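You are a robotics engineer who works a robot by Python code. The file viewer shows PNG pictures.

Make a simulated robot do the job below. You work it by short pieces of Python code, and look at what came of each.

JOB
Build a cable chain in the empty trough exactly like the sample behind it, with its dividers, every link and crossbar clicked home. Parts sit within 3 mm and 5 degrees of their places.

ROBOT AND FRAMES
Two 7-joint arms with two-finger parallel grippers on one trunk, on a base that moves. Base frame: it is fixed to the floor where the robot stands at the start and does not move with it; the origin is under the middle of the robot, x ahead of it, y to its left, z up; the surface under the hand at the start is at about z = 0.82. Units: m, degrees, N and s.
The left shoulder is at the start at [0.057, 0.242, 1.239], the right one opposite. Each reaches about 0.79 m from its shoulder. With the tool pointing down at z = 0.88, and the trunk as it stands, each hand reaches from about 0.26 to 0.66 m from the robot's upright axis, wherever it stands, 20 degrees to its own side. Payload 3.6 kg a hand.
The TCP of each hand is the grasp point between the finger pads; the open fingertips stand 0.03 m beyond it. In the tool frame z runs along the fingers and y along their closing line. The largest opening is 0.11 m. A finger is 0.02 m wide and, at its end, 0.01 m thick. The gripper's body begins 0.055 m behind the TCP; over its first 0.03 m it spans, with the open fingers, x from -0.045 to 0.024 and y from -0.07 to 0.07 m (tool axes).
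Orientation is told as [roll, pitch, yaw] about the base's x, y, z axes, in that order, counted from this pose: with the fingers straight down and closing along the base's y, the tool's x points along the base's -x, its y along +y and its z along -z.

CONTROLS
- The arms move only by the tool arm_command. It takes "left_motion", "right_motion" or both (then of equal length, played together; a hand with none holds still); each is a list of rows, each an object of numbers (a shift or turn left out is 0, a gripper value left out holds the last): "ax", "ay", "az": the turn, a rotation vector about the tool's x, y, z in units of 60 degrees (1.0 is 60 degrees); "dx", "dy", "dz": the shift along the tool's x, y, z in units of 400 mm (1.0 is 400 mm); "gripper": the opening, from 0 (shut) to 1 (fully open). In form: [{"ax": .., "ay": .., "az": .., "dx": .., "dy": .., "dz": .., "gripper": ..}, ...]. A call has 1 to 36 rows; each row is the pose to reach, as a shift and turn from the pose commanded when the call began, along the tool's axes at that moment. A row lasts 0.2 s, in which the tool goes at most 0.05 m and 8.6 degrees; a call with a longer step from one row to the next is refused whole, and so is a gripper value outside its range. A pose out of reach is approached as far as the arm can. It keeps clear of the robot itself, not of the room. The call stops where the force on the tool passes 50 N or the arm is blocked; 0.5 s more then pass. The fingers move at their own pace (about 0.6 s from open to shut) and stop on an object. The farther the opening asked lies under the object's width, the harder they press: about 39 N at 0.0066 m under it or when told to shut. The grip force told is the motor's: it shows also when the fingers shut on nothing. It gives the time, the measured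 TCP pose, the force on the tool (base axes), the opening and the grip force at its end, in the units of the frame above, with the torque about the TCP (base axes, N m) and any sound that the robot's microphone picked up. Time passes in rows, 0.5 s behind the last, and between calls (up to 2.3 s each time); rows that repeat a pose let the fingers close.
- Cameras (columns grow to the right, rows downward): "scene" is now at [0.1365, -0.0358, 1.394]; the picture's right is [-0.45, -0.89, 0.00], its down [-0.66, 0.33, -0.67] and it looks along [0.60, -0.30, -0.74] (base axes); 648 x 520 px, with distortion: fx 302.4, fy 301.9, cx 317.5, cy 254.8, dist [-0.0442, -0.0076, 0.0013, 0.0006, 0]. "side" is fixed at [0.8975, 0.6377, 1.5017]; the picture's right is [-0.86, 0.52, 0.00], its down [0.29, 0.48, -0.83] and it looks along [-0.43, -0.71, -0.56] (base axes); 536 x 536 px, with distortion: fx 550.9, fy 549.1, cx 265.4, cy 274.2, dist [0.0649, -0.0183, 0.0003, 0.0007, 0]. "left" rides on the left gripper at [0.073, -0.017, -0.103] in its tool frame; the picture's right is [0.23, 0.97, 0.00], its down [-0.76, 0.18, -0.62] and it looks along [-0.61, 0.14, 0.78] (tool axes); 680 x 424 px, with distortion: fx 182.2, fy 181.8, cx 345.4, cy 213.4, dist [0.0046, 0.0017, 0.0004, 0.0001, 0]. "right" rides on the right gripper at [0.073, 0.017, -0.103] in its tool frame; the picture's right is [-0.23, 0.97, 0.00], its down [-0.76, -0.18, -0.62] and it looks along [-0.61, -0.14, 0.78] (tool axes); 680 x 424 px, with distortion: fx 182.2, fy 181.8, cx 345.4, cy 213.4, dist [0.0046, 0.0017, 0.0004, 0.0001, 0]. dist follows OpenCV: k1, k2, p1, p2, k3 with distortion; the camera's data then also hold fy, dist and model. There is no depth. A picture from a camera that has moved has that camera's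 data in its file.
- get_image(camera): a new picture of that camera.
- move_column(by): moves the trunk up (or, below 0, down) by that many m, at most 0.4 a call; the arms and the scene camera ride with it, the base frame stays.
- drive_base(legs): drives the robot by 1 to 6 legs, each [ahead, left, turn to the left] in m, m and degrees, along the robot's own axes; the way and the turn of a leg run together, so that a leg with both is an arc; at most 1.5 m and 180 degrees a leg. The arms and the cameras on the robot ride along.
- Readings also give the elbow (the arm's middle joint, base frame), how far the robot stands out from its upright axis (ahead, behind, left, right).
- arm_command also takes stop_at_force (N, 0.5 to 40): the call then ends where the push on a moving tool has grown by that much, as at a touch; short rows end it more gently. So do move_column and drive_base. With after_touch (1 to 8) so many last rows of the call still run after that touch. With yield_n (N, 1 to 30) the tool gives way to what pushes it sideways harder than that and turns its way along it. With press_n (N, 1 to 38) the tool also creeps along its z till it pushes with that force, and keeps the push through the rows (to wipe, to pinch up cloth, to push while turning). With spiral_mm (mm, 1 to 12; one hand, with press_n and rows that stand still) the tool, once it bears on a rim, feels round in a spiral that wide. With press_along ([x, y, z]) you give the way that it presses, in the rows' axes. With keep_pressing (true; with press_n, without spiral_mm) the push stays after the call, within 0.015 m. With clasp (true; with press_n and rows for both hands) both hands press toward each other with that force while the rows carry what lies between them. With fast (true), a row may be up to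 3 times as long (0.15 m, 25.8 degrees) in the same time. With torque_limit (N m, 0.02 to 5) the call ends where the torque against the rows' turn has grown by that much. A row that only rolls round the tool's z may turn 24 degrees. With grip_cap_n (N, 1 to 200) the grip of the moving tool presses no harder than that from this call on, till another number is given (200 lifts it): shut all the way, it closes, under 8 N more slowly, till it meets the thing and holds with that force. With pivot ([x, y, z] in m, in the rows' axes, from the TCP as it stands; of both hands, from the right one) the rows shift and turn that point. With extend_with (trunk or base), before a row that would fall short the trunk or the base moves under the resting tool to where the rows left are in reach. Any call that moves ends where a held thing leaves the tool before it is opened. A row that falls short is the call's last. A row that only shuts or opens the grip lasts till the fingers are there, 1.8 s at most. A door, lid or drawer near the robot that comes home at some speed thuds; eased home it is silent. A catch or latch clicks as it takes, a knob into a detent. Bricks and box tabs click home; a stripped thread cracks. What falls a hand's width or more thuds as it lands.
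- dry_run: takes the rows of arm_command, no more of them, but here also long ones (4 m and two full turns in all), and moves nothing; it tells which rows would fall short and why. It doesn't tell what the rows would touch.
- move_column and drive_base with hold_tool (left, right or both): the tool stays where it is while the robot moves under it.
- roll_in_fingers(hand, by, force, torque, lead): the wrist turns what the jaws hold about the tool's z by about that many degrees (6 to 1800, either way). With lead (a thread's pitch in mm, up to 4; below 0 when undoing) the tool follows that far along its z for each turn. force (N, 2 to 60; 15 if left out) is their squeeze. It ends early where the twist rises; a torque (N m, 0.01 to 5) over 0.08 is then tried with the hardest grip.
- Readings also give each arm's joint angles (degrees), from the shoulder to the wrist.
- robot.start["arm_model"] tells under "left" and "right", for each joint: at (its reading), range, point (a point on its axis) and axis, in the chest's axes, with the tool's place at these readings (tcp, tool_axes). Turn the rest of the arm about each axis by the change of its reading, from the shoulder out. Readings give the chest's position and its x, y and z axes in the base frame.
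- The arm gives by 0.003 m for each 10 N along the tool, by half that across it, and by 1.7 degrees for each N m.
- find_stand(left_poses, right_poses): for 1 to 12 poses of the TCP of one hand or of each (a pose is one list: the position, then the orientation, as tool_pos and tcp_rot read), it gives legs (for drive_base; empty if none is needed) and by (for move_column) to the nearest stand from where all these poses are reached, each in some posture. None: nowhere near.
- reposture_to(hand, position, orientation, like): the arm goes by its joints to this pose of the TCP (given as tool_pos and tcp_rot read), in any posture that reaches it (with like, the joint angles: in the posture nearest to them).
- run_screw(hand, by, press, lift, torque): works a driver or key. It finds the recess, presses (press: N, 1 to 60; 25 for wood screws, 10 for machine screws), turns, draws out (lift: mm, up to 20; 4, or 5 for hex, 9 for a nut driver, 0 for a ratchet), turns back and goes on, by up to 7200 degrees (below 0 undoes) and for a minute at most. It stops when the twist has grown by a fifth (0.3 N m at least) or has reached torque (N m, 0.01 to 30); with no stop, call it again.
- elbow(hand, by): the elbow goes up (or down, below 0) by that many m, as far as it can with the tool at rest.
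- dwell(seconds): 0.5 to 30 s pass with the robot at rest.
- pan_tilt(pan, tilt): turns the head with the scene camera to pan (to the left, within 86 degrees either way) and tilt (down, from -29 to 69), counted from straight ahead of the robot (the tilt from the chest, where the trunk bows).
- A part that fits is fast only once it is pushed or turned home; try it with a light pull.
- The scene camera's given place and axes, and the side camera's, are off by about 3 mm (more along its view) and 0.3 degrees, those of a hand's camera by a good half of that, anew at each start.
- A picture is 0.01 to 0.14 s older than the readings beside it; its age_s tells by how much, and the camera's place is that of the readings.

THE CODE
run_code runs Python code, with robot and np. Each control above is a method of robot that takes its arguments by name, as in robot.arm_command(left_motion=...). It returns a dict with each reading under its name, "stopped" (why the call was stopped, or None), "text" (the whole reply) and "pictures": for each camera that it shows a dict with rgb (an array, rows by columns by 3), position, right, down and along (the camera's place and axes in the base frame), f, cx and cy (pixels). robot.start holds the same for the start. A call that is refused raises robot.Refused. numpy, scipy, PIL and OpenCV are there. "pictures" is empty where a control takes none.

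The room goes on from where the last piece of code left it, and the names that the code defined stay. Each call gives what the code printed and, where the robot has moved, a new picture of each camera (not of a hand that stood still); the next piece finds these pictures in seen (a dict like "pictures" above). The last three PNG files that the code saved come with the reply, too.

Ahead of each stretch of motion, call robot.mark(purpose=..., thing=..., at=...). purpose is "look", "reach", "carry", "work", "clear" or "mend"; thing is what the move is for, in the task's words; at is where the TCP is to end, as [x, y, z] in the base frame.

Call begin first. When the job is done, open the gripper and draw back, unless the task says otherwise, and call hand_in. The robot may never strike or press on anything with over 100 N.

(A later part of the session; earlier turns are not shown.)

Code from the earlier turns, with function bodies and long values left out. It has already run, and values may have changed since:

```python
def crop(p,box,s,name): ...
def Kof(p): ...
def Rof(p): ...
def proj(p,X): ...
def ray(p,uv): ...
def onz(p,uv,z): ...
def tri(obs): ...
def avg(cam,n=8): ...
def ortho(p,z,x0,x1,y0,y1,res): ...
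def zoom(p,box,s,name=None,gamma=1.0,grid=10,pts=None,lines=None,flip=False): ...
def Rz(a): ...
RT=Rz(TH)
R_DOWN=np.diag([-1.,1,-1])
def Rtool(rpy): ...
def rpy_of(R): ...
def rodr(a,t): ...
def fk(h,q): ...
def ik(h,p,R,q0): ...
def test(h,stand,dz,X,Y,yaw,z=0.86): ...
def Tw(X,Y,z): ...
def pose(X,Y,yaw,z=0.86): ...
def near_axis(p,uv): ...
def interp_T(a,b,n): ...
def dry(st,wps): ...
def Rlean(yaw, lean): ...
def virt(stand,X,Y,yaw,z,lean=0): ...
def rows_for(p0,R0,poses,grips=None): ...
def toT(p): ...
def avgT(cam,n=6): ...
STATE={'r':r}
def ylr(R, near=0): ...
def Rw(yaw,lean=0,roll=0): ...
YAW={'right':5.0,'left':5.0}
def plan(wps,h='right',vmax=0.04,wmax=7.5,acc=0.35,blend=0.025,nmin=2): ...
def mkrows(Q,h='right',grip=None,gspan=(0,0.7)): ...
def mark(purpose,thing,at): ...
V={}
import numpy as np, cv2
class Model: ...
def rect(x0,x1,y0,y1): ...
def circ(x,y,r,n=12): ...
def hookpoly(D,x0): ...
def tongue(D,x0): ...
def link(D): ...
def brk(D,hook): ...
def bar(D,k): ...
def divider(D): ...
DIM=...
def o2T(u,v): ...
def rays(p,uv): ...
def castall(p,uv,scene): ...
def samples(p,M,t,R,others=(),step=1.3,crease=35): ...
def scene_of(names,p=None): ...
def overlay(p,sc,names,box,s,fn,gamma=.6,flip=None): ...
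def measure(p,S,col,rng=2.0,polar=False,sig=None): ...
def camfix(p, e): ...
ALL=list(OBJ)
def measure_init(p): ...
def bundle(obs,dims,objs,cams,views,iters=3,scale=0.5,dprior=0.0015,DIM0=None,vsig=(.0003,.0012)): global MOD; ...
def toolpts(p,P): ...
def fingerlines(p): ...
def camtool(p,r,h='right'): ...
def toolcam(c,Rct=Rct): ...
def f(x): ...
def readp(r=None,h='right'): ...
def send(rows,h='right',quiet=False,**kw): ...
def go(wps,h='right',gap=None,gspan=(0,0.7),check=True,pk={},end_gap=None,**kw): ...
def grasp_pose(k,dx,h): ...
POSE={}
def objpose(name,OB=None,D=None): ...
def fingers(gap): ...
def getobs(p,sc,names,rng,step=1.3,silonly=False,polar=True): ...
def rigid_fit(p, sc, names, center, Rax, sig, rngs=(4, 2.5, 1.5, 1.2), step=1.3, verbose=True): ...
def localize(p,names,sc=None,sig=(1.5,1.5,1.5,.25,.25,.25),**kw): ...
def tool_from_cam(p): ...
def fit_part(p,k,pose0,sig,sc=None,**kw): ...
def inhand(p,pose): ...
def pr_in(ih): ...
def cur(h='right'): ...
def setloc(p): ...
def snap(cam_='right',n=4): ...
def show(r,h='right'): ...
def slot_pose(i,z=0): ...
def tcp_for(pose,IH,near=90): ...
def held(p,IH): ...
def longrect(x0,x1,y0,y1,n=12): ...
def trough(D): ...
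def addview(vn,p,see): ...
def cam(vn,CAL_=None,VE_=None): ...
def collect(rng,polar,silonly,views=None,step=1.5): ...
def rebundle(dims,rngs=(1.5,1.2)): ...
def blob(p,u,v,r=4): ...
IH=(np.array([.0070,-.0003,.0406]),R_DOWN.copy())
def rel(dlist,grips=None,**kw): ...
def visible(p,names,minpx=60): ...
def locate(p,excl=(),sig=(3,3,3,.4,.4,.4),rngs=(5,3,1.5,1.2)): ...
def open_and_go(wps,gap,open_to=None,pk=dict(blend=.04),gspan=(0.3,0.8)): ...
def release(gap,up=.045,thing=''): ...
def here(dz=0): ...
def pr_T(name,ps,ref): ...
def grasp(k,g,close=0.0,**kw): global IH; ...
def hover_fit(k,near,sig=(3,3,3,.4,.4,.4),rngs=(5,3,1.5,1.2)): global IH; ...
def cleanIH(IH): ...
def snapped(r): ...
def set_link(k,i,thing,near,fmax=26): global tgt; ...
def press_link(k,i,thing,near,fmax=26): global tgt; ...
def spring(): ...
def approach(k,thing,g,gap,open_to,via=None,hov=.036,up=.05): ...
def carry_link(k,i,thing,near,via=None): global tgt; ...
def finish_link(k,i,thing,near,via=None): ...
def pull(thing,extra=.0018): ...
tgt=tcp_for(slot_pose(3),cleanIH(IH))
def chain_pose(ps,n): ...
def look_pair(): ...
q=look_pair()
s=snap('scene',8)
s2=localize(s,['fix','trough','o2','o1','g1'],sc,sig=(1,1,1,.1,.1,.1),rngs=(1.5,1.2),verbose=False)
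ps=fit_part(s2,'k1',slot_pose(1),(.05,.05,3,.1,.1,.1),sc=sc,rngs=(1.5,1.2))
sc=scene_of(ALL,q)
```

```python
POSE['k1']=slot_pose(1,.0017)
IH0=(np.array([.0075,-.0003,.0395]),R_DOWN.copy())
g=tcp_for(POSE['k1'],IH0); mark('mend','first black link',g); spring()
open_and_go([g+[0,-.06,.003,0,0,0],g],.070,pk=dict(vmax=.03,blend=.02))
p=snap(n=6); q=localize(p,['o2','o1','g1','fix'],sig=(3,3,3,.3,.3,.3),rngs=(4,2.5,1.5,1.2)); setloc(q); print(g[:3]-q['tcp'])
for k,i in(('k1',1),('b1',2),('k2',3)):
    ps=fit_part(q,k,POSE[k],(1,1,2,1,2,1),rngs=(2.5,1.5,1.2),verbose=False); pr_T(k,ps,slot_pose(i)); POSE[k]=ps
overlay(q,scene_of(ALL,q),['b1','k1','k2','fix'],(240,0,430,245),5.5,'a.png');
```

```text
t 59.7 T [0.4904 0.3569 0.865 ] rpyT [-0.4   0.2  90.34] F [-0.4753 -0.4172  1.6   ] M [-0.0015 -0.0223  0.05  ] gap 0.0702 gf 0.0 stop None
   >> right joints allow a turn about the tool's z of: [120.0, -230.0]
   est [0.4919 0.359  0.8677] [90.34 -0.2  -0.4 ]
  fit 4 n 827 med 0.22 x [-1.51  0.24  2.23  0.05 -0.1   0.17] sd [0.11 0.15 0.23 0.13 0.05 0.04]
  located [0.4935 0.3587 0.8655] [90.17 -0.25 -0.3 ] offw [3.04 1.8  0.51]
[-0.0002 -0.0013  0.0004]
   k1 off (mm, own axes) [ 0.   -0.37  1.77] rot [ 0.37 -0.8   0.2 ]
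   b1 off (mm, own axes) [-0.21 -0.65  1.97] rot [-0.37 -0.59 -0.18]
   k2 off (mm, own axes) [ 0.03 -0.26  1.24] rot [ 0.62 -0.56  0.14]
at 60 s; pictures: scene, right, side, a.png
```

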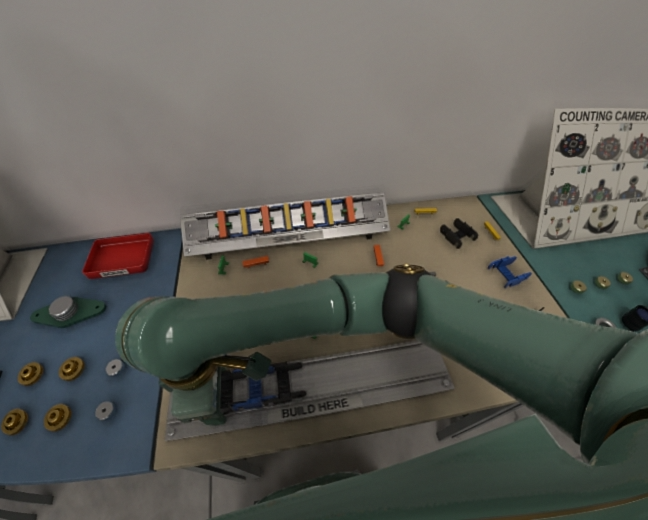

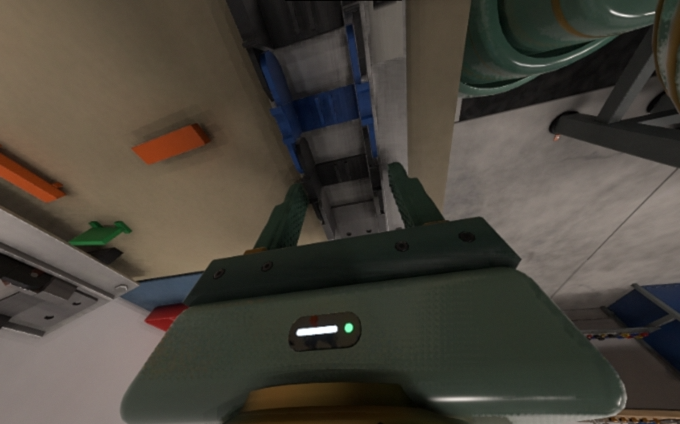

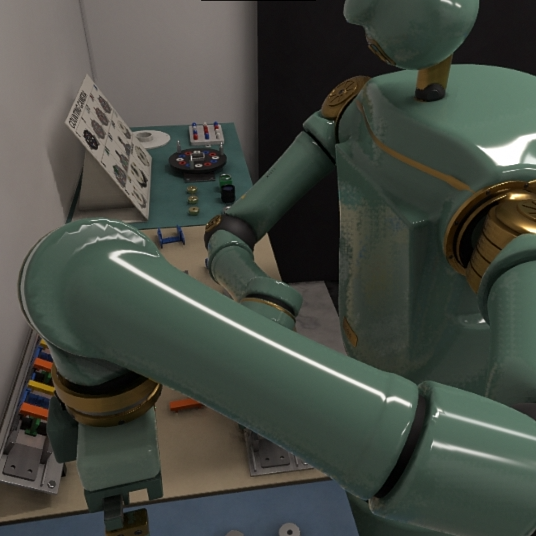

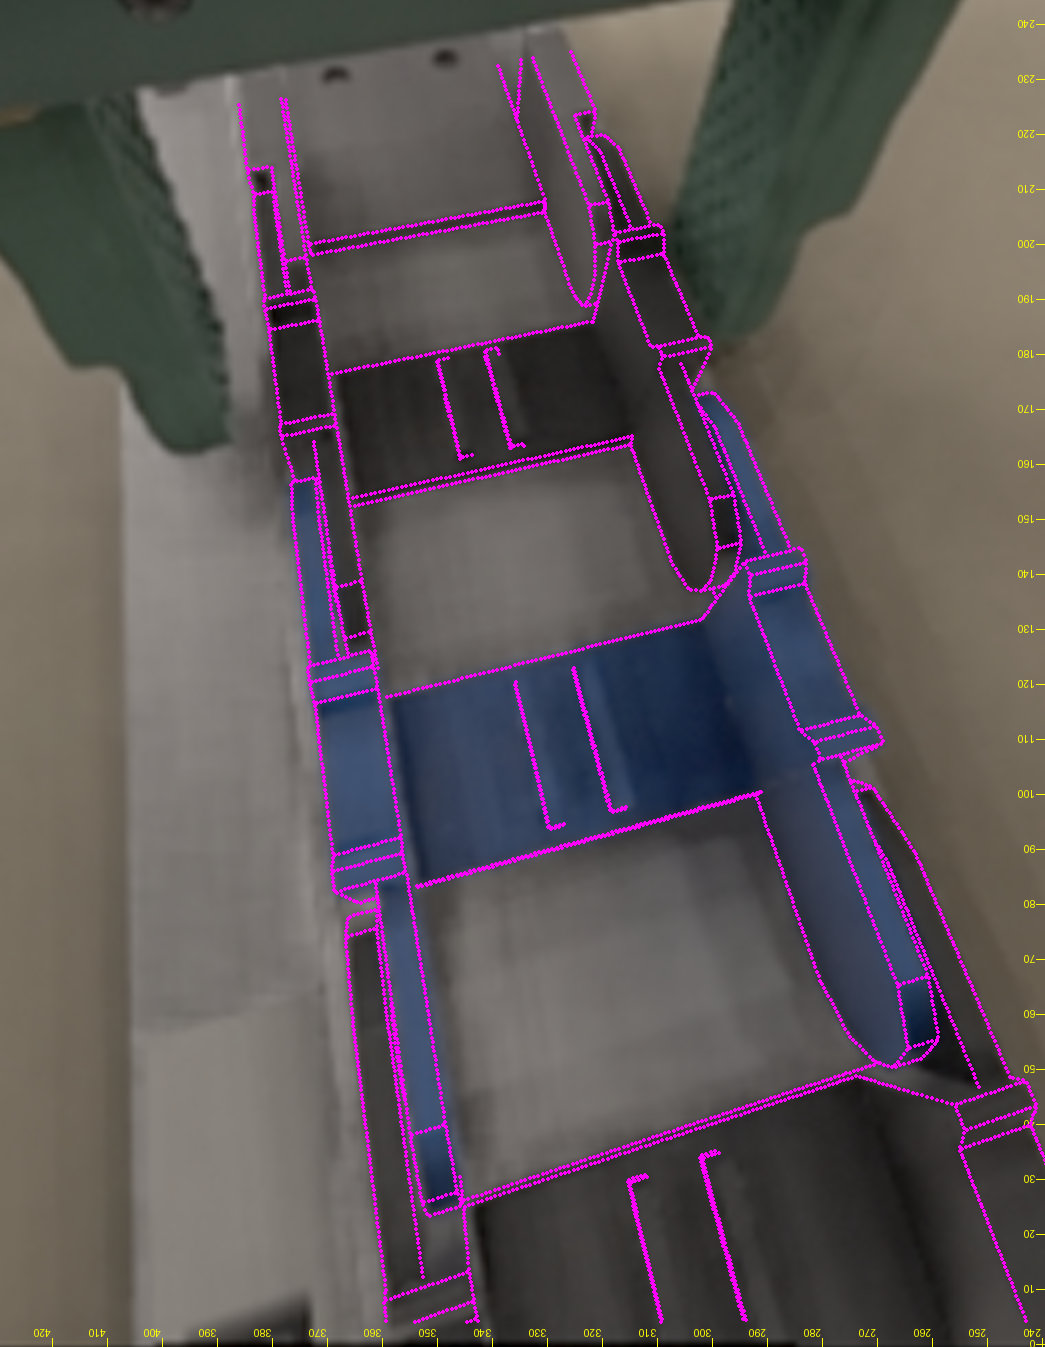

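```python
mark('mend','first black link',tcp_for(slot_pose(1),IH0))
r=send([dict(gripper=0.0)])
r=rel([(0,0,-.002*(i+1)) for i in range(5)],stop_at_force=26)
def survey(names,ref,sig=(3,3,3,.3,.3,.3)):
    p=snap(n=5); q=localize(p,ref,sig=sig,rngs=(4,2.5,1.5,1.2),verbose=False); setloc(q)
    for k,i in names:
        ps=fit_part(q,k,POSE[k],(1,1,2,1,2,1),rngs=(2.5,1.5,1.2),verbose=False); pr_T(k,ps,slot_pose(i)); POSE[k]=ps
    return q
q=survey((('k1',1),('b1',2),('k2',3)),['o2','o1','g1','fix'])
```

```text
t 60.6 T [0.4904 0.3566 0.8648] rpyT [-0.3   0.1  90.34] F [0.3151 2.0858 0.6   ] M [0.0684 0.018  0.    ] gap 0.0552 gf 38.7 stop None
   >> right joints allow a turn about the tool's z of: [120.0, -230.0]
   est [0.4935 0.3584 0.8653] [90.34 -0.1  -0.3 ]
t 61.9 T [0.4908 0.3574 0.8611] rpyT [-0.2   0.7  90.34] F [ 0.2038 -0.9992 23.7   ] M [-0.4094  0.0446  0.02  ] gap 0.0552 gf 39.3 stop None
   >> right joints allow a turn about the tool's z of: [120.0, -230.0] | heard: snap
   est [0.4938 0.3592 0.8616] [90.34 -0.7  -0.2 ]
  located [0.4934 0.3592 0.8633] [90.14 -0.76 -0.28] offw [2.62 1.79 2.24]
   k1 off (mm, own axes) [ 0.03 -0.11 -0.18] rot [0.21 0.64 0.08]
   b1 off (mm, own axes) [-0.19 -0.38  1.23] rot [ 0.06 -0.09  0.29]
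   k2 off (mm, own axes) [-0.02 -0.15  1.23] rot [ 1.12 -0.23  0.36]
at 62 s; pictures: scene, right, side
```

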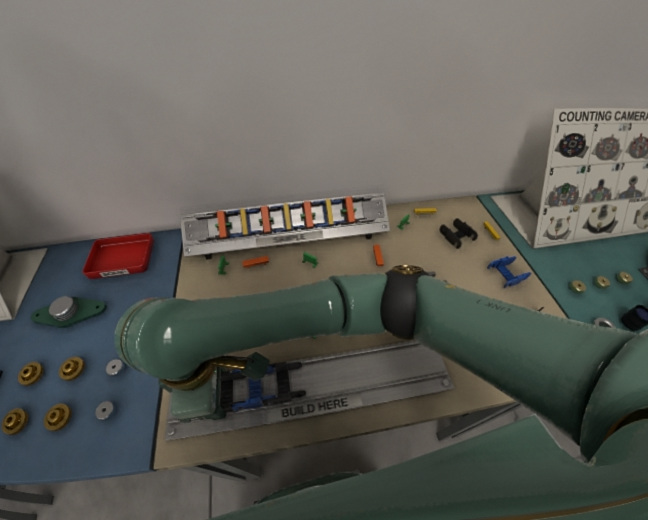

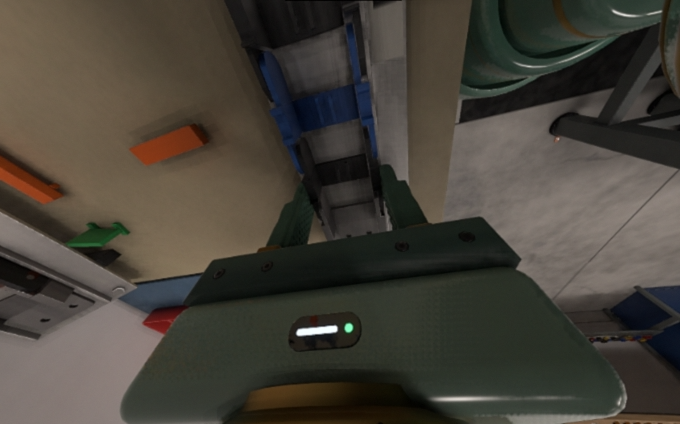

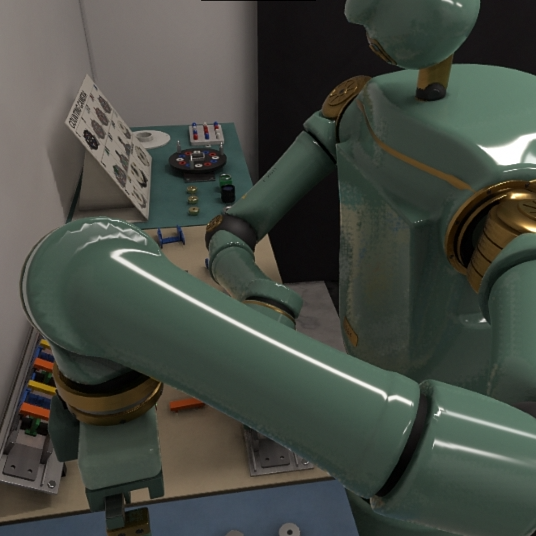

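```python
def ease_rows(k=.00030):
    # rows that take the push off without pulling; returns the shift
    Fv=np.array(STATE['r']['right_contact_force'])@RT; c,R=cur()
    s=np.r_[np.clip(Fv[:2]*0.0001,-.0008,.0008),k*max(Fv[2],0)]
    return s,Fv
def open_and_go(wps,gap,open_to=None,pk=dict(blend=.04),gspan=(0.3,0.8)):
    open_to=open_to or gap
    s,Fv=ease_rows(); c,R=cur(); pre=[]
    if Fv[2]<3: s=s*0
    else: pre=rows_for(c,R,[(c+s*.6,R),(c+s,R)]); pre.append(dict(pre[-1]))
    cmd=c-Fv*np.array([.00012,.00012,.00035])          # where the hand would stand without load
    STATE['loc']=(cmd+s,R); STATE['loc_for']=STATE['r']; Q=plan(wps,**pk)
    STATE['loc']=(cmd,R); STATE['gright']=open_to/.11
    rows=pre+[dict(pre[-1] if pre else {},gripper=float(open_to/.11))]+mkrows(Q,'right',gap/.11,gspan)
    STATE['loc']=(c,R)
    assert len(rows)<=36,len(rows)
    tx=robot.dry_run(right_motion=rows)['text']
    if 'every row' not in tx: print('DRY:',tx); raise RuntimeError('short')
    YAW['right']=Q[-1,3]; return send(rows)
def spring(): pass
POSE['k1']=slot_pose(1)
IH0=(np.array([.0075,-.0003,.0405]),R_DOWN.copy())
g=tcp_for(slot_pose(2,.0015),IH0); mark('mend','first blue link',g)
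open_and_go([g+[0,.03,.001,0,0,0],g],.070,pk=dict(vmax=.025,blend=.01))
q=survey((('k1',1),('b1',2),('k2',3)),['o2','o1','g1','g3','k1']); print(g[:3]-q['tcp'])
```

```text
t 64.2 T [0.4896 0.3072 0.8656] rpyT [-0.3  -0.7  90.24] F [-0.5384 -0.0097  0.1   ] M [-0.0262  0.0107  0.    ] gap 0.0703 gf 0.1 stop None
   >> right joints allow a turn about the tool's z of: [120.0, -240.0]
   est [0.4923 0.309  0.8678] [90.24  0.7  -0.3 ]
  located [0.4915 0.3101 0.8672] [90.1   0.49 -0.26] offw [1.84 2.83 1.59]
   k1 off (mm, own axes) [ 0.26  0.08 -0.19] rot [0.34 0.15 0.24]
   b1 off (mm, own axes) [-0.15 -0.23  1.47] rot [ 0.25 -0.11  0.41]
   k2 off (mm, own axes) [-0.19 -0.28  1.32] rot [ 0.28 -0.7   0.58]
[ 0.0018  0.0014 -0.0005]
at 64 s; pictures: scene, right, side
```

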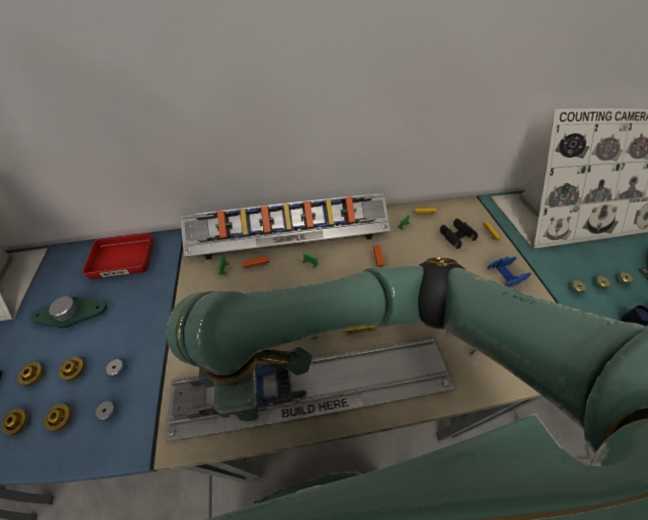

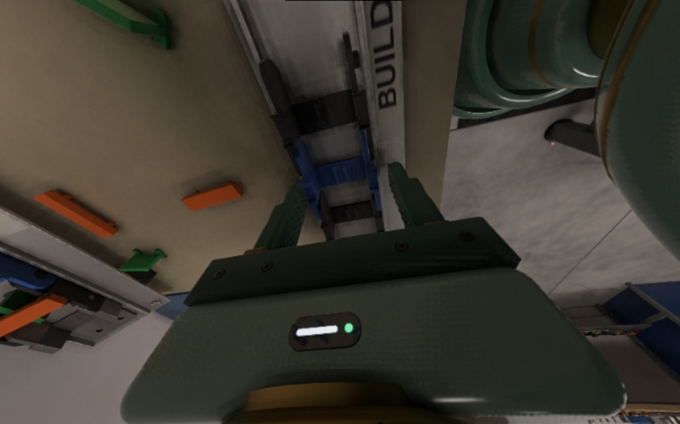

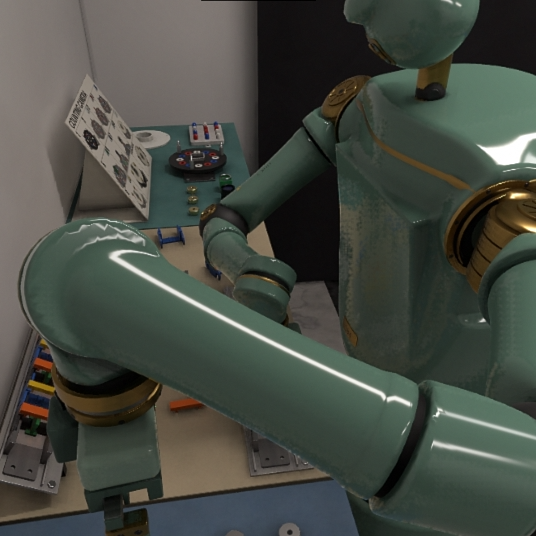

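```python
mark('mend','first blue link',tcp_for(slot_pose(2),IH0))
r=go([g+[.0002,0,0,0,0,0]],end_gap=0.0,pk=dict(nmin=1))
r=rel([(0,0,-.002*(i+1)) for i in range(5)],stop_at_force=26)
q=survey((('k1',1),('b1',2),('k2',3)),['o2','o1','g1','g3','k1'])
```

```text
t 65.8 T [0.4912 0.3106 0.8637] rpyT [ 0.1   0.   90.24] F [ 0.2862 -0.422   0.1   ] M [-0.0223  0.0015 -0.02  ] gap 0.0552 gf 38.7 stop None
   >> right joints allow a turn about the tool's z of: [120.0, -240.0]
   est [0.4931 0.3135 0.8653] [90.24 -0.    0.1 ]
t 67.6 T [0.4904 0.3107 0.8635] rpyT [-0.1   0.1  90.34] F [-1.8916 -2.2072  1.    ] M [-0.0815 -0.0126  0.02  ] gap 0.0552 gf 38.6 stop stopped in row 5 (right hand): the force on the tool changed by as much as was asked; the commanded pose now lies on the row's line, as far along as the tool got
   >> right joints allow a turn about the tool's z of: [120.0, -240.0] | heard: snap | stopped in row 5 (right hand): the force on the tool changed by as much as was asked; the commanded pose now lies on the row's line, as far along as the tool got
   est [0.4923 0.3135 0.8651] [90.34 -0.1  -0.1 ]
  located [0.4936 0.3122 0.8653] [90.1  -0.27  0.02] offw [3.13 1.49 1.84]
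   k1 off (mm, own axes) [ 0.2   0.12 -0.02] rot [0.39 0.02 0.45]
   b1 off (mm, own axes) [ 0.15 -0.17  0.26] rot [0.12 0.57 0.03]
   k2 off (mm, own axes) [ 0.17 -0.15  0.18] rot [ 0.36 -0.4   0.39]
at 68 s; pictures: scene, right, side
```

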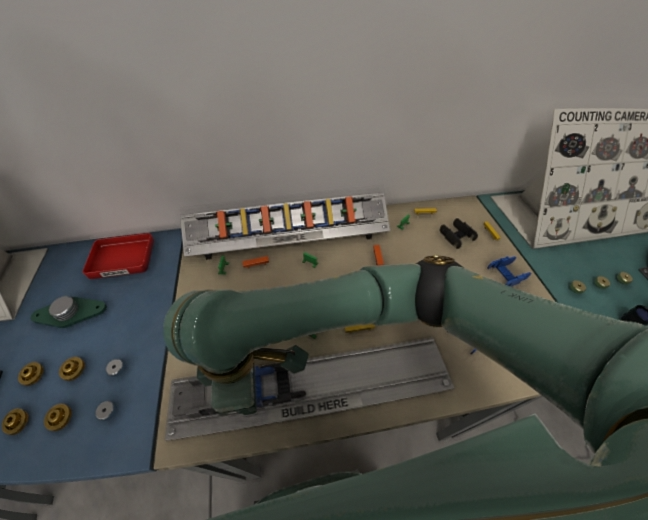

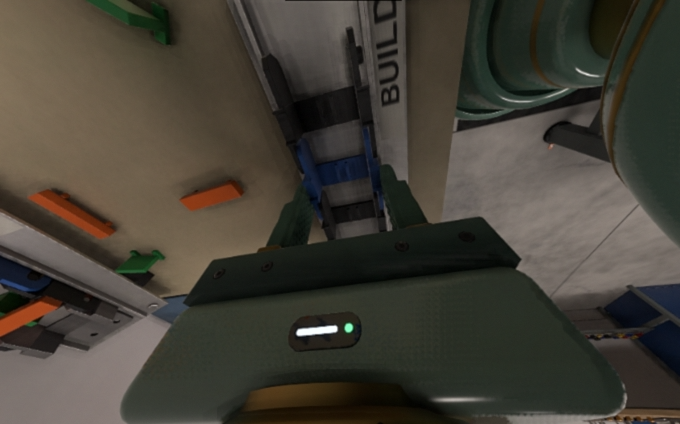

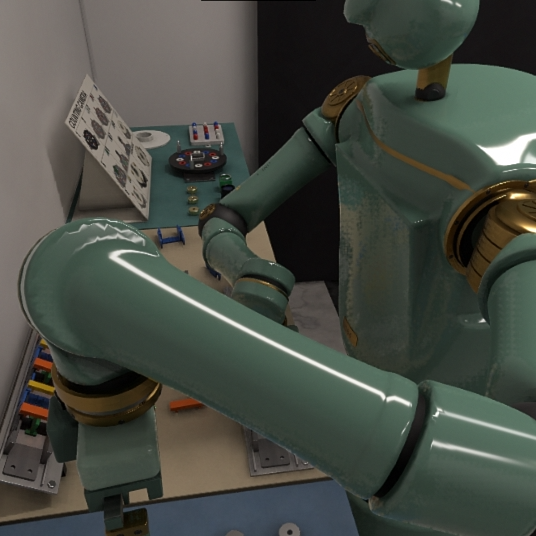

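```python
for k,i in(('k1',1),('b1',2),('k2',3)): POSE[k]=slot_pose(i)
PLACED=['k1','b1','k2']
def unload_loc():
    Fv=np.array(STATE['r']['right_contact_force'])@RT; c,R=cur(); f=np.sign(Fv)*np.maximum(np.abs(Fv)-.5,0)
    STATE['loc']=(c-f*np.array([.00015,.00015,0]),R); STATE['loc_for']=STATE['r']
def press_link(k,i,thing,near,fmax=26):
    global tgt
    tgt=tcp_for(slot_pose(i),cleanIH(IH)); mark('work',thing,tgt); z=cur()[0][2]-tgt[2]; unload_loc()
    r=go([tgt+[0,0,z-.003,0,0,0],tgt+[0,0,-.008,0,0,0]],pk=dict(vmax=.0025,blend=.001,acc=.8),stop_at_force=fmax)
    q=hover_fit(k,near,sig=(2,2,3,.3,.3,.3),rngs=(4,2,1.2)); pr_T(k,POSE[k],slot_pose(i))
    return snapped(r),q
def finish_link(k,i,thing,near,via=None):
    q=carry_link(k,i,thing,near,via)
    e=slot_pose(i)[1].T@(POSE[k][0]-slot_pose(i)[0])
    assert e[2]>.027 and np.abs(e[:2]).max()<.007,e
    ok,q=set_link(k,i,thing,near); print('SOUND',ok)
    if ok==['heard: snap']: POSE[k]=slot_pose(i); PLACED.append(k)
    zoom(q,(270,110,420,240),6,'b.png',.55,flip=True)
q=approach('b2','second blue link',grasp_pose('b2',.0075,.0105),.074,.072)
s=snap('scene',8); sc=scene_of(ALL); sc['fing']=(fingers(.074),)+cur()
overlay(s,sc,['k1','b1','k2','fix'],(165,350,330,430),9,'c.png');
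```

```text
t 72.1 T [ 0.5262 -0.0885  0.8953] rpyT [  0.1   -0.5  116.54] F [-0.9361 -0.6113 -0.7   ] M [-0.0247  0.033   0.    ] gap 0.0732 gf 0.2 stop None
   >> right joints allow a turn about the tool's z of: [200.0, -140.0]
   est [ 0.5293 -0.087   0.8971] [116.54   0.5    0.1 ]
  fit 4 n 1111 med 0.19 x [-0.75  0.48  0.01  0.08  0.03  0.1 ] sd [0.18 0.26 0.28 0.19 0.13 0.06]
   b2 off (mm, own axes) [ 0.   -0.02  0.  ] rot [-0.   -0.    0.11]
  located [ 0.5301 -0.0875  0.8971] [116.44   0.42   0.11] offw [3.88 1.01 1.83]
  to go [-0.0053  0.0022 -0.0356  0.0544 -0.418  -0.1078]
at 72 s; pictures: scene, right, side, c.png
```

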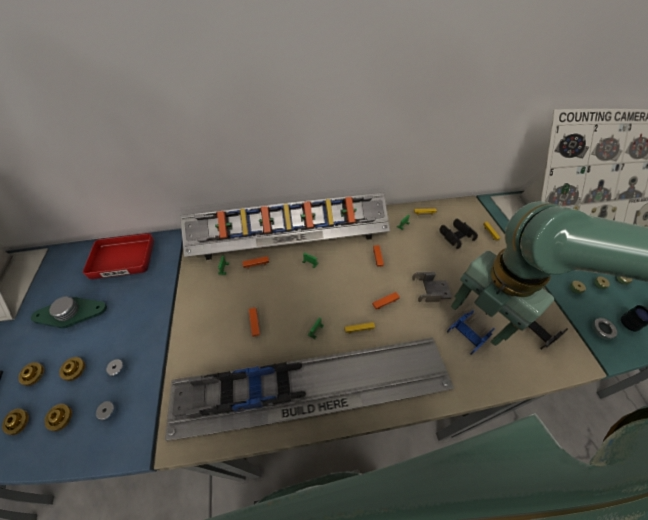

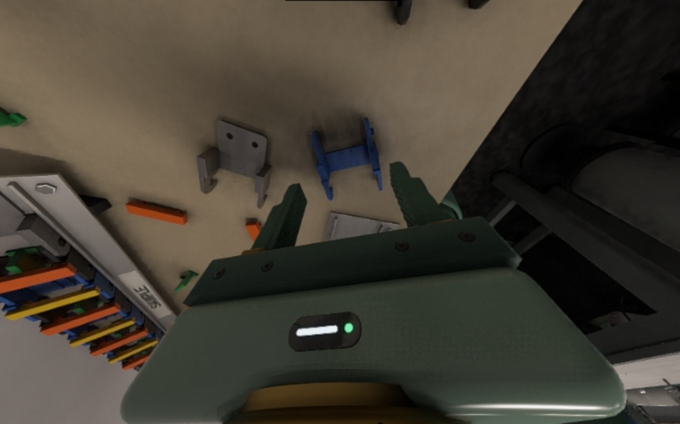

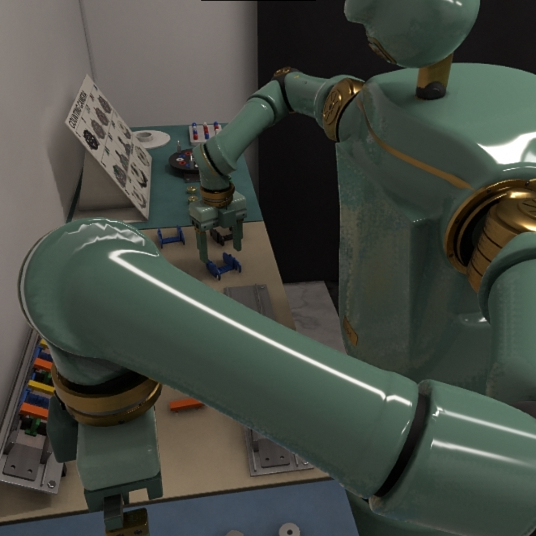

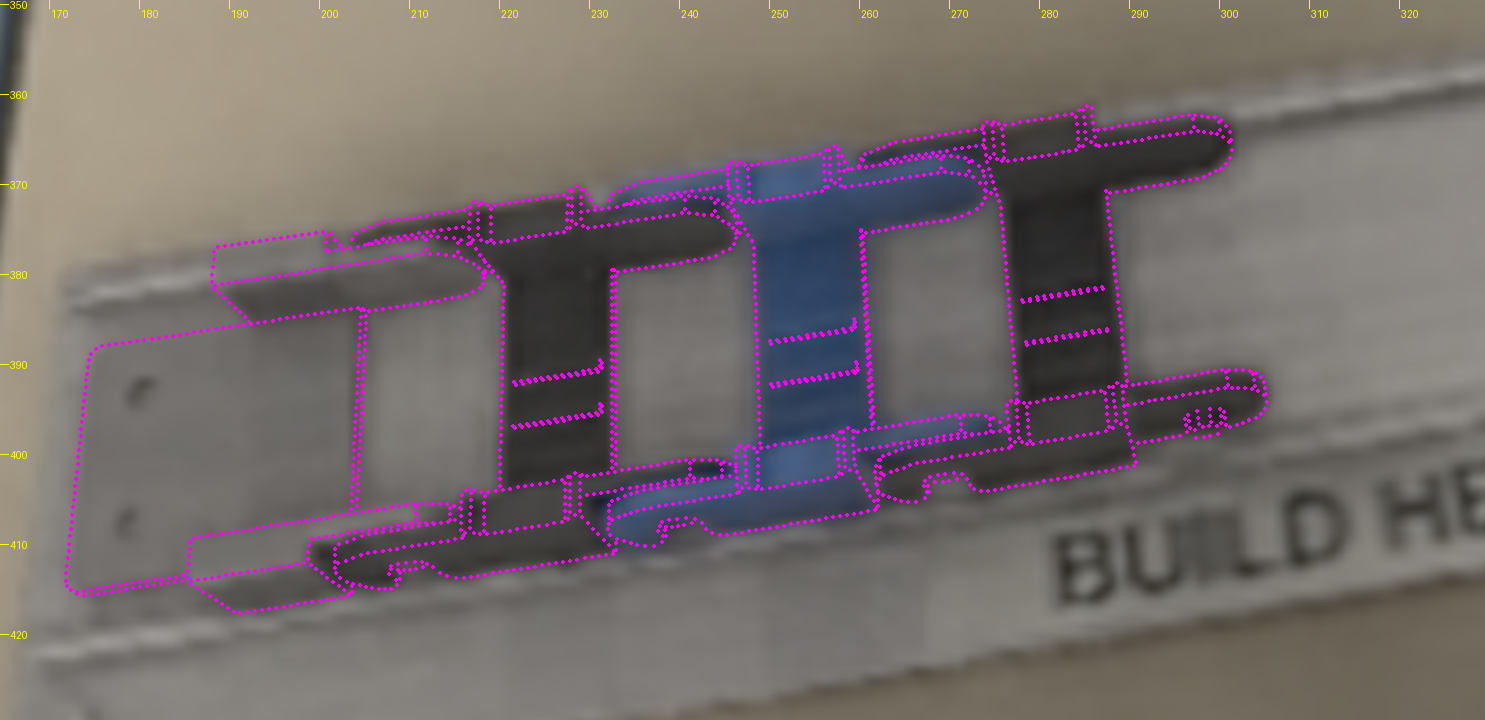

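```python
addview('b2pre',V['b2pre'],['b2','end','o4','trough'])
q=grasp('b2',grasp_pose('b2',.0075,.0105))
finish_link('b2',4,'second blue link',['k2'])
```

```text
t 74.4 T [ 0.5199 -0.085   0.8596] rpyT [ -0.2    0.3  117.04] F [-0.5918 -0.1407 -0.2   ] M [-0.0116  0.0276  0.01  ] gap 0.0553 gf 39.1 stop None
   >> right joints allow a turn about the tool's z of: [200.0, -130.0]
   est [ 0.5238 -0.0839  0.8614] [117.04  -0.3   -0.2 ]
  fit ['end', 'o3', 'o4'] n 795 med 0.18 x [ 0.97  0.78 -0.32  0.03 -0.13  0.14] sd [0.2  0.26 0.41 0.14 0.11 0.07]
  located [ 0.5228 -0.0847  0.8618] [116.9   -0.27  -0.07] offw [2.91 0.23 2.16]
  fit ['b2'] n 556 med 0.26 x [-0.45 -0.28  0.31 -0.08 -0.03 -0.02] sd [0.15 0.13 0.25 0.34 0.37 0.15]
  in hand (mm) [ 9.15 -0.28 40.45] rot [-0.08 -0.3  -0.02]
t 77.3 T [0.4918 0.2199 0.8969] rpyT [-0.2  -0.5  90.54] F [-0.3396  0.291  -0.7   ] M [ 0.0301 -0.0199  0.    ] gap 0.0553 gf 39.2 stop None
   >> right joints allow a turn about the tool's z of: [120.0, -250.0]
   est [0.4947 0.2202 0.8991] [90.54  0.5  -0.2 ]
  in hand (mm) [ 9.09 -0.38 40.44] rot [-0.24 -0.27 -0.13]
  fit 7 n 1171 med 0.18 x [ 0.3  -1.36 -0.04  0.27 -0.02  0.24] sd [0.1  0.27 0.21 0.12 0.05 0.04]
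  fit ['k2'] n 278 med 0.2 x [ 0.09  0.02 -0.   -0.   -0.    0.01] sd [0.18 0.27 0.27 0.1  0.1  0.1 ]
  near shift [-0.09 -0.02  0.  ]
  located [0.4943 0.2215 0.8991] [90.29  0.23 -0.18] offw [2.55 1.57 2.2 ]
   b2 off (mm, own axes) [ 0.63 -1.08 33.9 ] rot [-0.41 -0.5   0.05]
t 79.2 T [0.4911 0.218  0.8766] rpyT [-0.2   0.   89.94] F [ 2.6097 -0.5285 -0.1   ] M [ 0.0112 -0.1038 -0.03  ] gap 0.0553 gf 39.1 stop None
   >> right joints allow a turn about the tool's z of: [110.0, -240.0]
   est [0.4936 0.2196 0.8788] [89.94 -0.   -0.2 ]
  in hand (mm) [ 9.03 -0.34 40.43] rot [-0.28 -0.29 -0.15]
  fit 7 n 1325 med 0.18 x [ 0.6  -0.89  0.36  0.15 -0.08  0.25] sd [0.09 0.17 0.18 0.07 0.04 0.03]
  fit ['k2'] n 337 med 0.24 x [ 0.01  0.02 -0.03 -0.    0.   -0.01] sd [0.14 0.25 0.26 0.1  0.1  0.1 ]
  near shift [-0.01 -0.02  0.03]
  located [0.493  0.2205 0.8785] [89.69 -0.15 -0.12] offw [1.95 2.45 1.86]
   b2 off (mm, own axes) [-0.62  0.41 13.33] rot [-0.4  -0.14 -0.58]
t 81.6 T [0.4917 0.2192 0.8638] rpyT [ 0.    0.2  90.14] F [ 5.4814 -1.1637 25.1   ] M [-0.2619 -0.0995 -0.13  ] gap 0.0553 gf 39.3 stop None
   >> right joints allow a turn about the tool's z of: [120.0, -240.0] | heard: snap
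   est [0.4936 0.2217 0.8657] [90.14 -0.2   0.  ]
  in hand (mm) [ 8.99 -0.35 40.39] rot [-0.26 -0.25 -0.07]
  fit 6 n 1108 med 0.18 x [-0.    0.27  0.62  0.15 -0.01  0.2 ] sd [0.09 0.19 0.18 0.12 0.04 0.04]
  fit ['k2'] n 324 med 0.2 x [ 0.02  0.09 -0.04 -0.    0.01 -0.  ] sd [0.12 0.24 0.26 0.1  0.1  0.1 ]
  near shift [-0.02 -0.09  0.04]
  located [0.4936 0.2213 0.8651] [89.94 -0.35  0.01] offw [1.94 2.12 1.27]
   b2 off (mm, own axes) [ 0.16 -0.12  0.01] rot [-0.25  0.1  -0.25]
SOUND ['heard: snap']
at 82 s; pictures: scene, right, side, b.png
```

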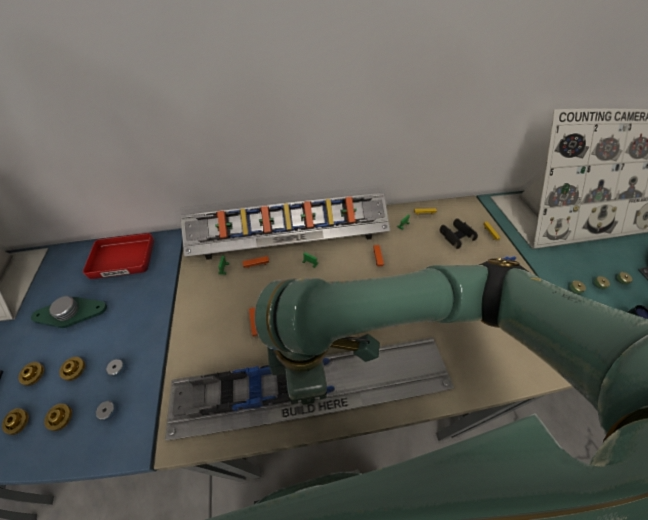

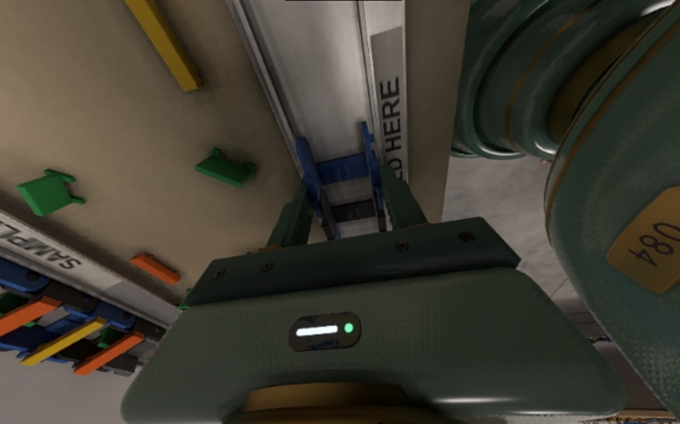

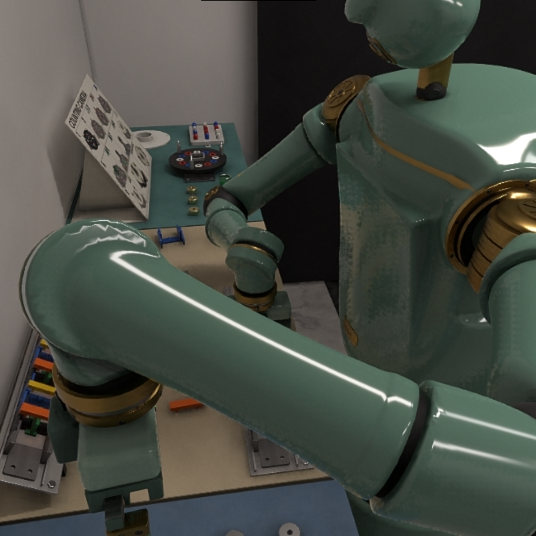

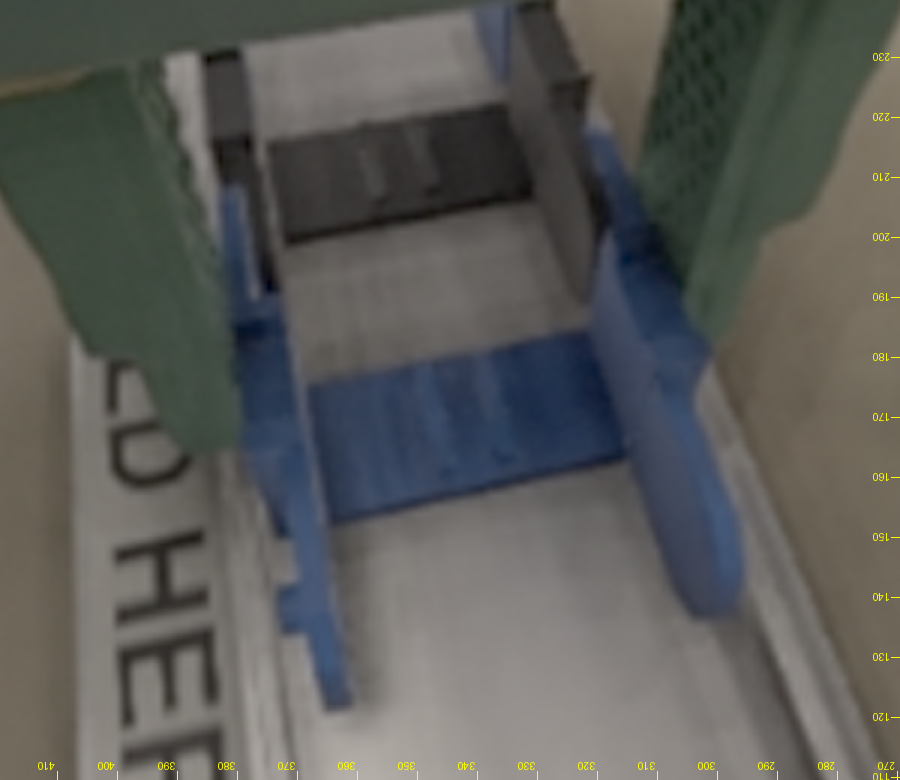

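```python
def ease_rows(k=.00025):
    Fv=np.array(STATE['r']['right_contact_force'])@RT
    return np.r_[np.clip(Fv[:2]*0.00014,-.001,.001),k*max(Fv[2],0)],Fv
q=approach('k3','third black link',grasp_pose('k3',.0075,.0105),.074,.072)
print(STATE['r']['right_joint angles'])
overlay(q,scene_of(ALL,q),ALL,(100,0,620,260),2.5,'a.png');
```

```text
t 87.5 T [ 0.7578 -0.1834  0.8929] rpyT [  -0.6    -0.3  -160.26] F [0.2813 0.878  0.4   ] M [0.0053 0.0131 0.    ] gap 0.0735 gf 0.1 stop None
   >> right joints allow a turn about the tool's z of: [320.0, -20.0]
   est [ 0.7597 -0.1813  0.8942] [199.74   0.3   -0.6 ]
  fit 8 n 1560 med 0.22 x [-3.56  0.55 -0.91  0.04  0.13  0.09] sd [0.12 0.09 0.12 0.05 0.08 0.03]
   k3 off (mm, own axes) [-0.02  0.11  0.  ] rot [ 0.   -0.   -0.01]
  located [ 0.7633 -0.1819  0.8951] [199.65   0.19  -0.52] offw [5.49 1.56 2.19]
  to go [-0.0045 -0.0012 -0.0335 -0.4014 -0.1946  0.5224]
[49.3, 39.7, -13.5, 69.6, 92.2, -136.1, -146.5]
at 88 s; pictures: scene, right, side, a.png
```

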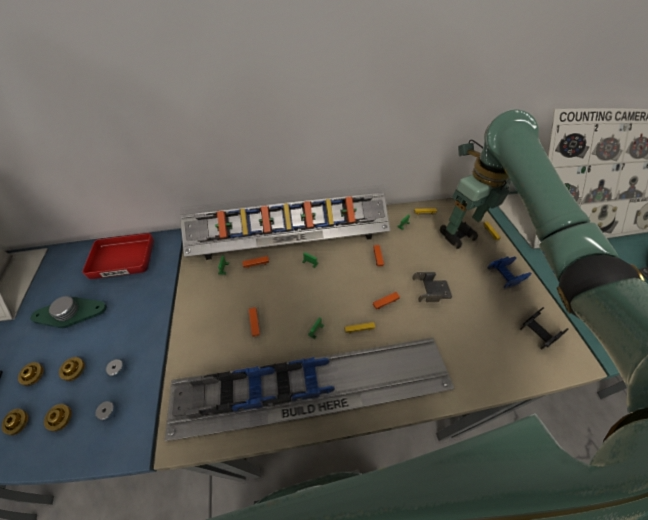

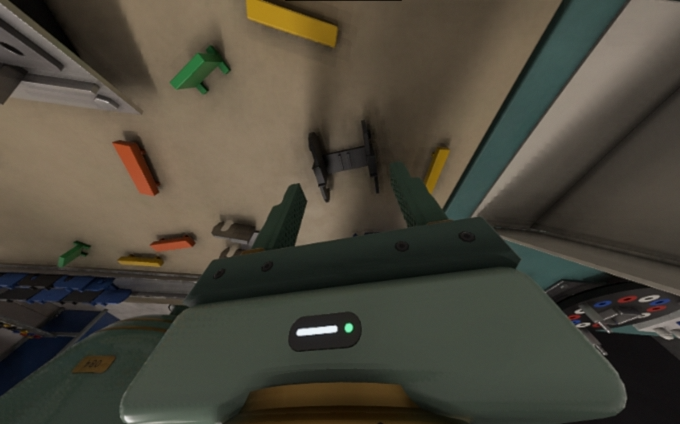

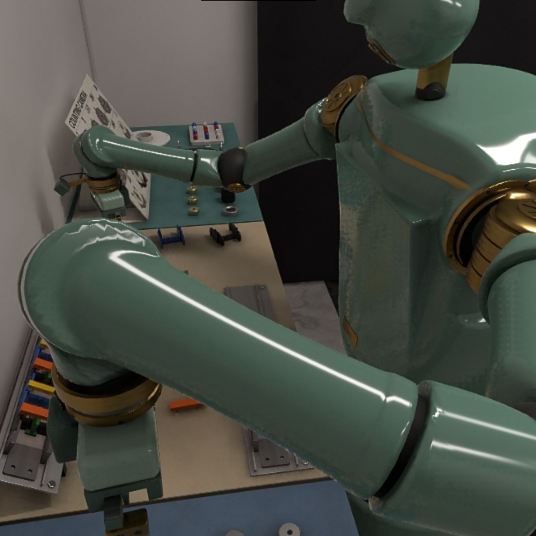

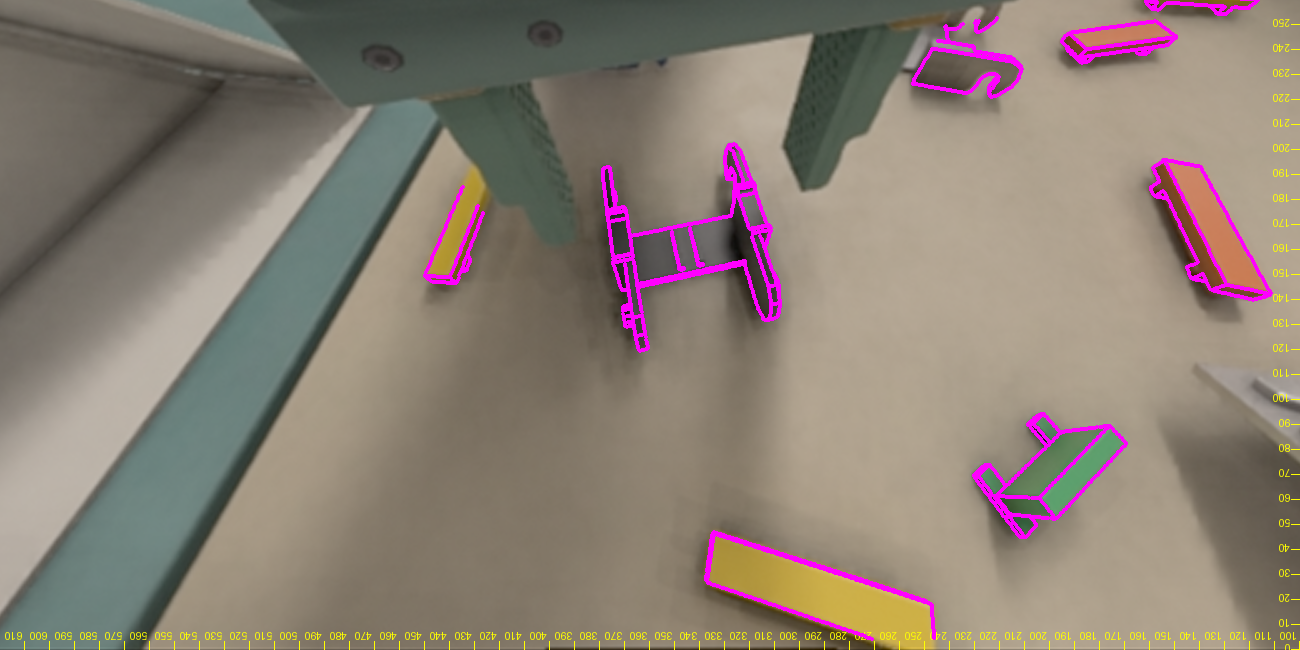

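```python
addview('k3pre',V['k3pre'],['k3','g4','y2','y3','o4','o3','end'])
q=grasp('k3',grasp_pose('k3',.0075,.0105))
finish_link('k3',5,'third black link',['b2'])
```

```text
t 90.5 T [ 0.7549 -0.1839  0.8577] rpyT [  -0.2     0.   -160.56] F [-0.0581 -0.8925 -0.1   ] M [ 0.0078 -0.0184  0.    ] gap 0.0551 gf 39.1 stop None
   >> right joints allow a turn about the tool's z of: [360.0, -20.0]
   est [ 0.7604 -0.1824  0.8599] [199.44  -0.    -0.2 ]
  fit 4 n 991 med 0.21 x [ 1.14  0.1  -0.73  0.16 -0.16  0.23] sd [0.09 0.08 0.09 0.04 0.09 0.03]
  located [ 0.7592 -0.1825  0.8606] [199.21   0.2   -0.1 ] offw [4.36 1.47 2.92]
  fit ['k3'] n 543 med 0.22 x [-0.28 -0.35  0.41 -0.07 -0.26 -0.01] sd [0.14 0.11 0.23 0.3  0.34 0.14]
  in hand (mm) [ 7.28 -0.35 39.14] rot [-0.07 -0.06 -0.01]
t 95.4 T [0.4869 0.1726 0.8939] rpyT [-0.1  -0.1  90.24] F [ 0.2134  0.5239 -0.2   ] M [ 0.0053  0.0131 -0.01  ] gap 0.0551 gf 39.3 stop None
   >> right joints allow a turn about the tool's z of: [120.0, -240.0]
   est [0.4912 0.1741 0.8968] [90.24  0.1  -0.1 ]
  in hand (mm) [ 7.37 -0.31 39.06] rot [-0.14 -0.07  0.07]
  fit 8 n 1240 med 0.18 x [ 1.93  0.09  0.4   0.11 -0.07  0.16] sd [0.11 0.28 0.22 0.11 0.06 0.06]
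  fit ['b2'] n 299 med 0.17 x [ 0.12  0.03  0.05  0.01 -0.   -0.01] sd [0.18 0.31 0.28 0.1  0.1  0.1 ]
  near shift [-0.12 -0.03 -0.05]
  located [0.4892 0.174  0.8964] [90.08 -0.01 -0.03] offw [2.34 1.36 2.49]
   k3 off (mm, own axes) [ 0.67  4.36 32.61] rot [-0.16 -0.05  0.03]
t 97.2 T [0.4912 0.1696 0.8739] rpyT [ 0.1  -0.2  90.34] F [-1.5572  0.8633  2.4   ] M [0.0844 0.0572 0.07  ] gap 0.0551 gf 38.7 stop None
   >> right joints allow a turn about the tool's z of: [120.0, -240.0]
   est [0.4935 0.171  0.8764] [90.34  0.2   0.1 ]
  in hand (mm) [ 7.39 -0.32 39.02] rot [-0.19 -0.13  0.03]
  fit 6 n 1064 med 0.2 x [-1.1   0.17 -0.97  0.05 -0.1   0.17] sd [0.11 0.24 0.24 0.1  0.06 0.06]
  fit ['b2'] n 308 med 0.25 x [ 0.38  0.14  0.07  0.01 -0.01  0.01] sd [0.16 0.29 0.27 0.1  0.1  0.1 ]
  near shift [-0.38 -0.14 -0.07]
  located [0.4943 0.1707 0.8773] [90.17  0.15  0.2 ] offw [3.18 1.1  3.41]
   k3 off (mm, own axes) [-2.49 -0.63 13.55] rot [ 0.01 -0.27  0.08]
NOT ENTERING
SOUND False
at 97 s; pictures: scene, right, side, b.png
```

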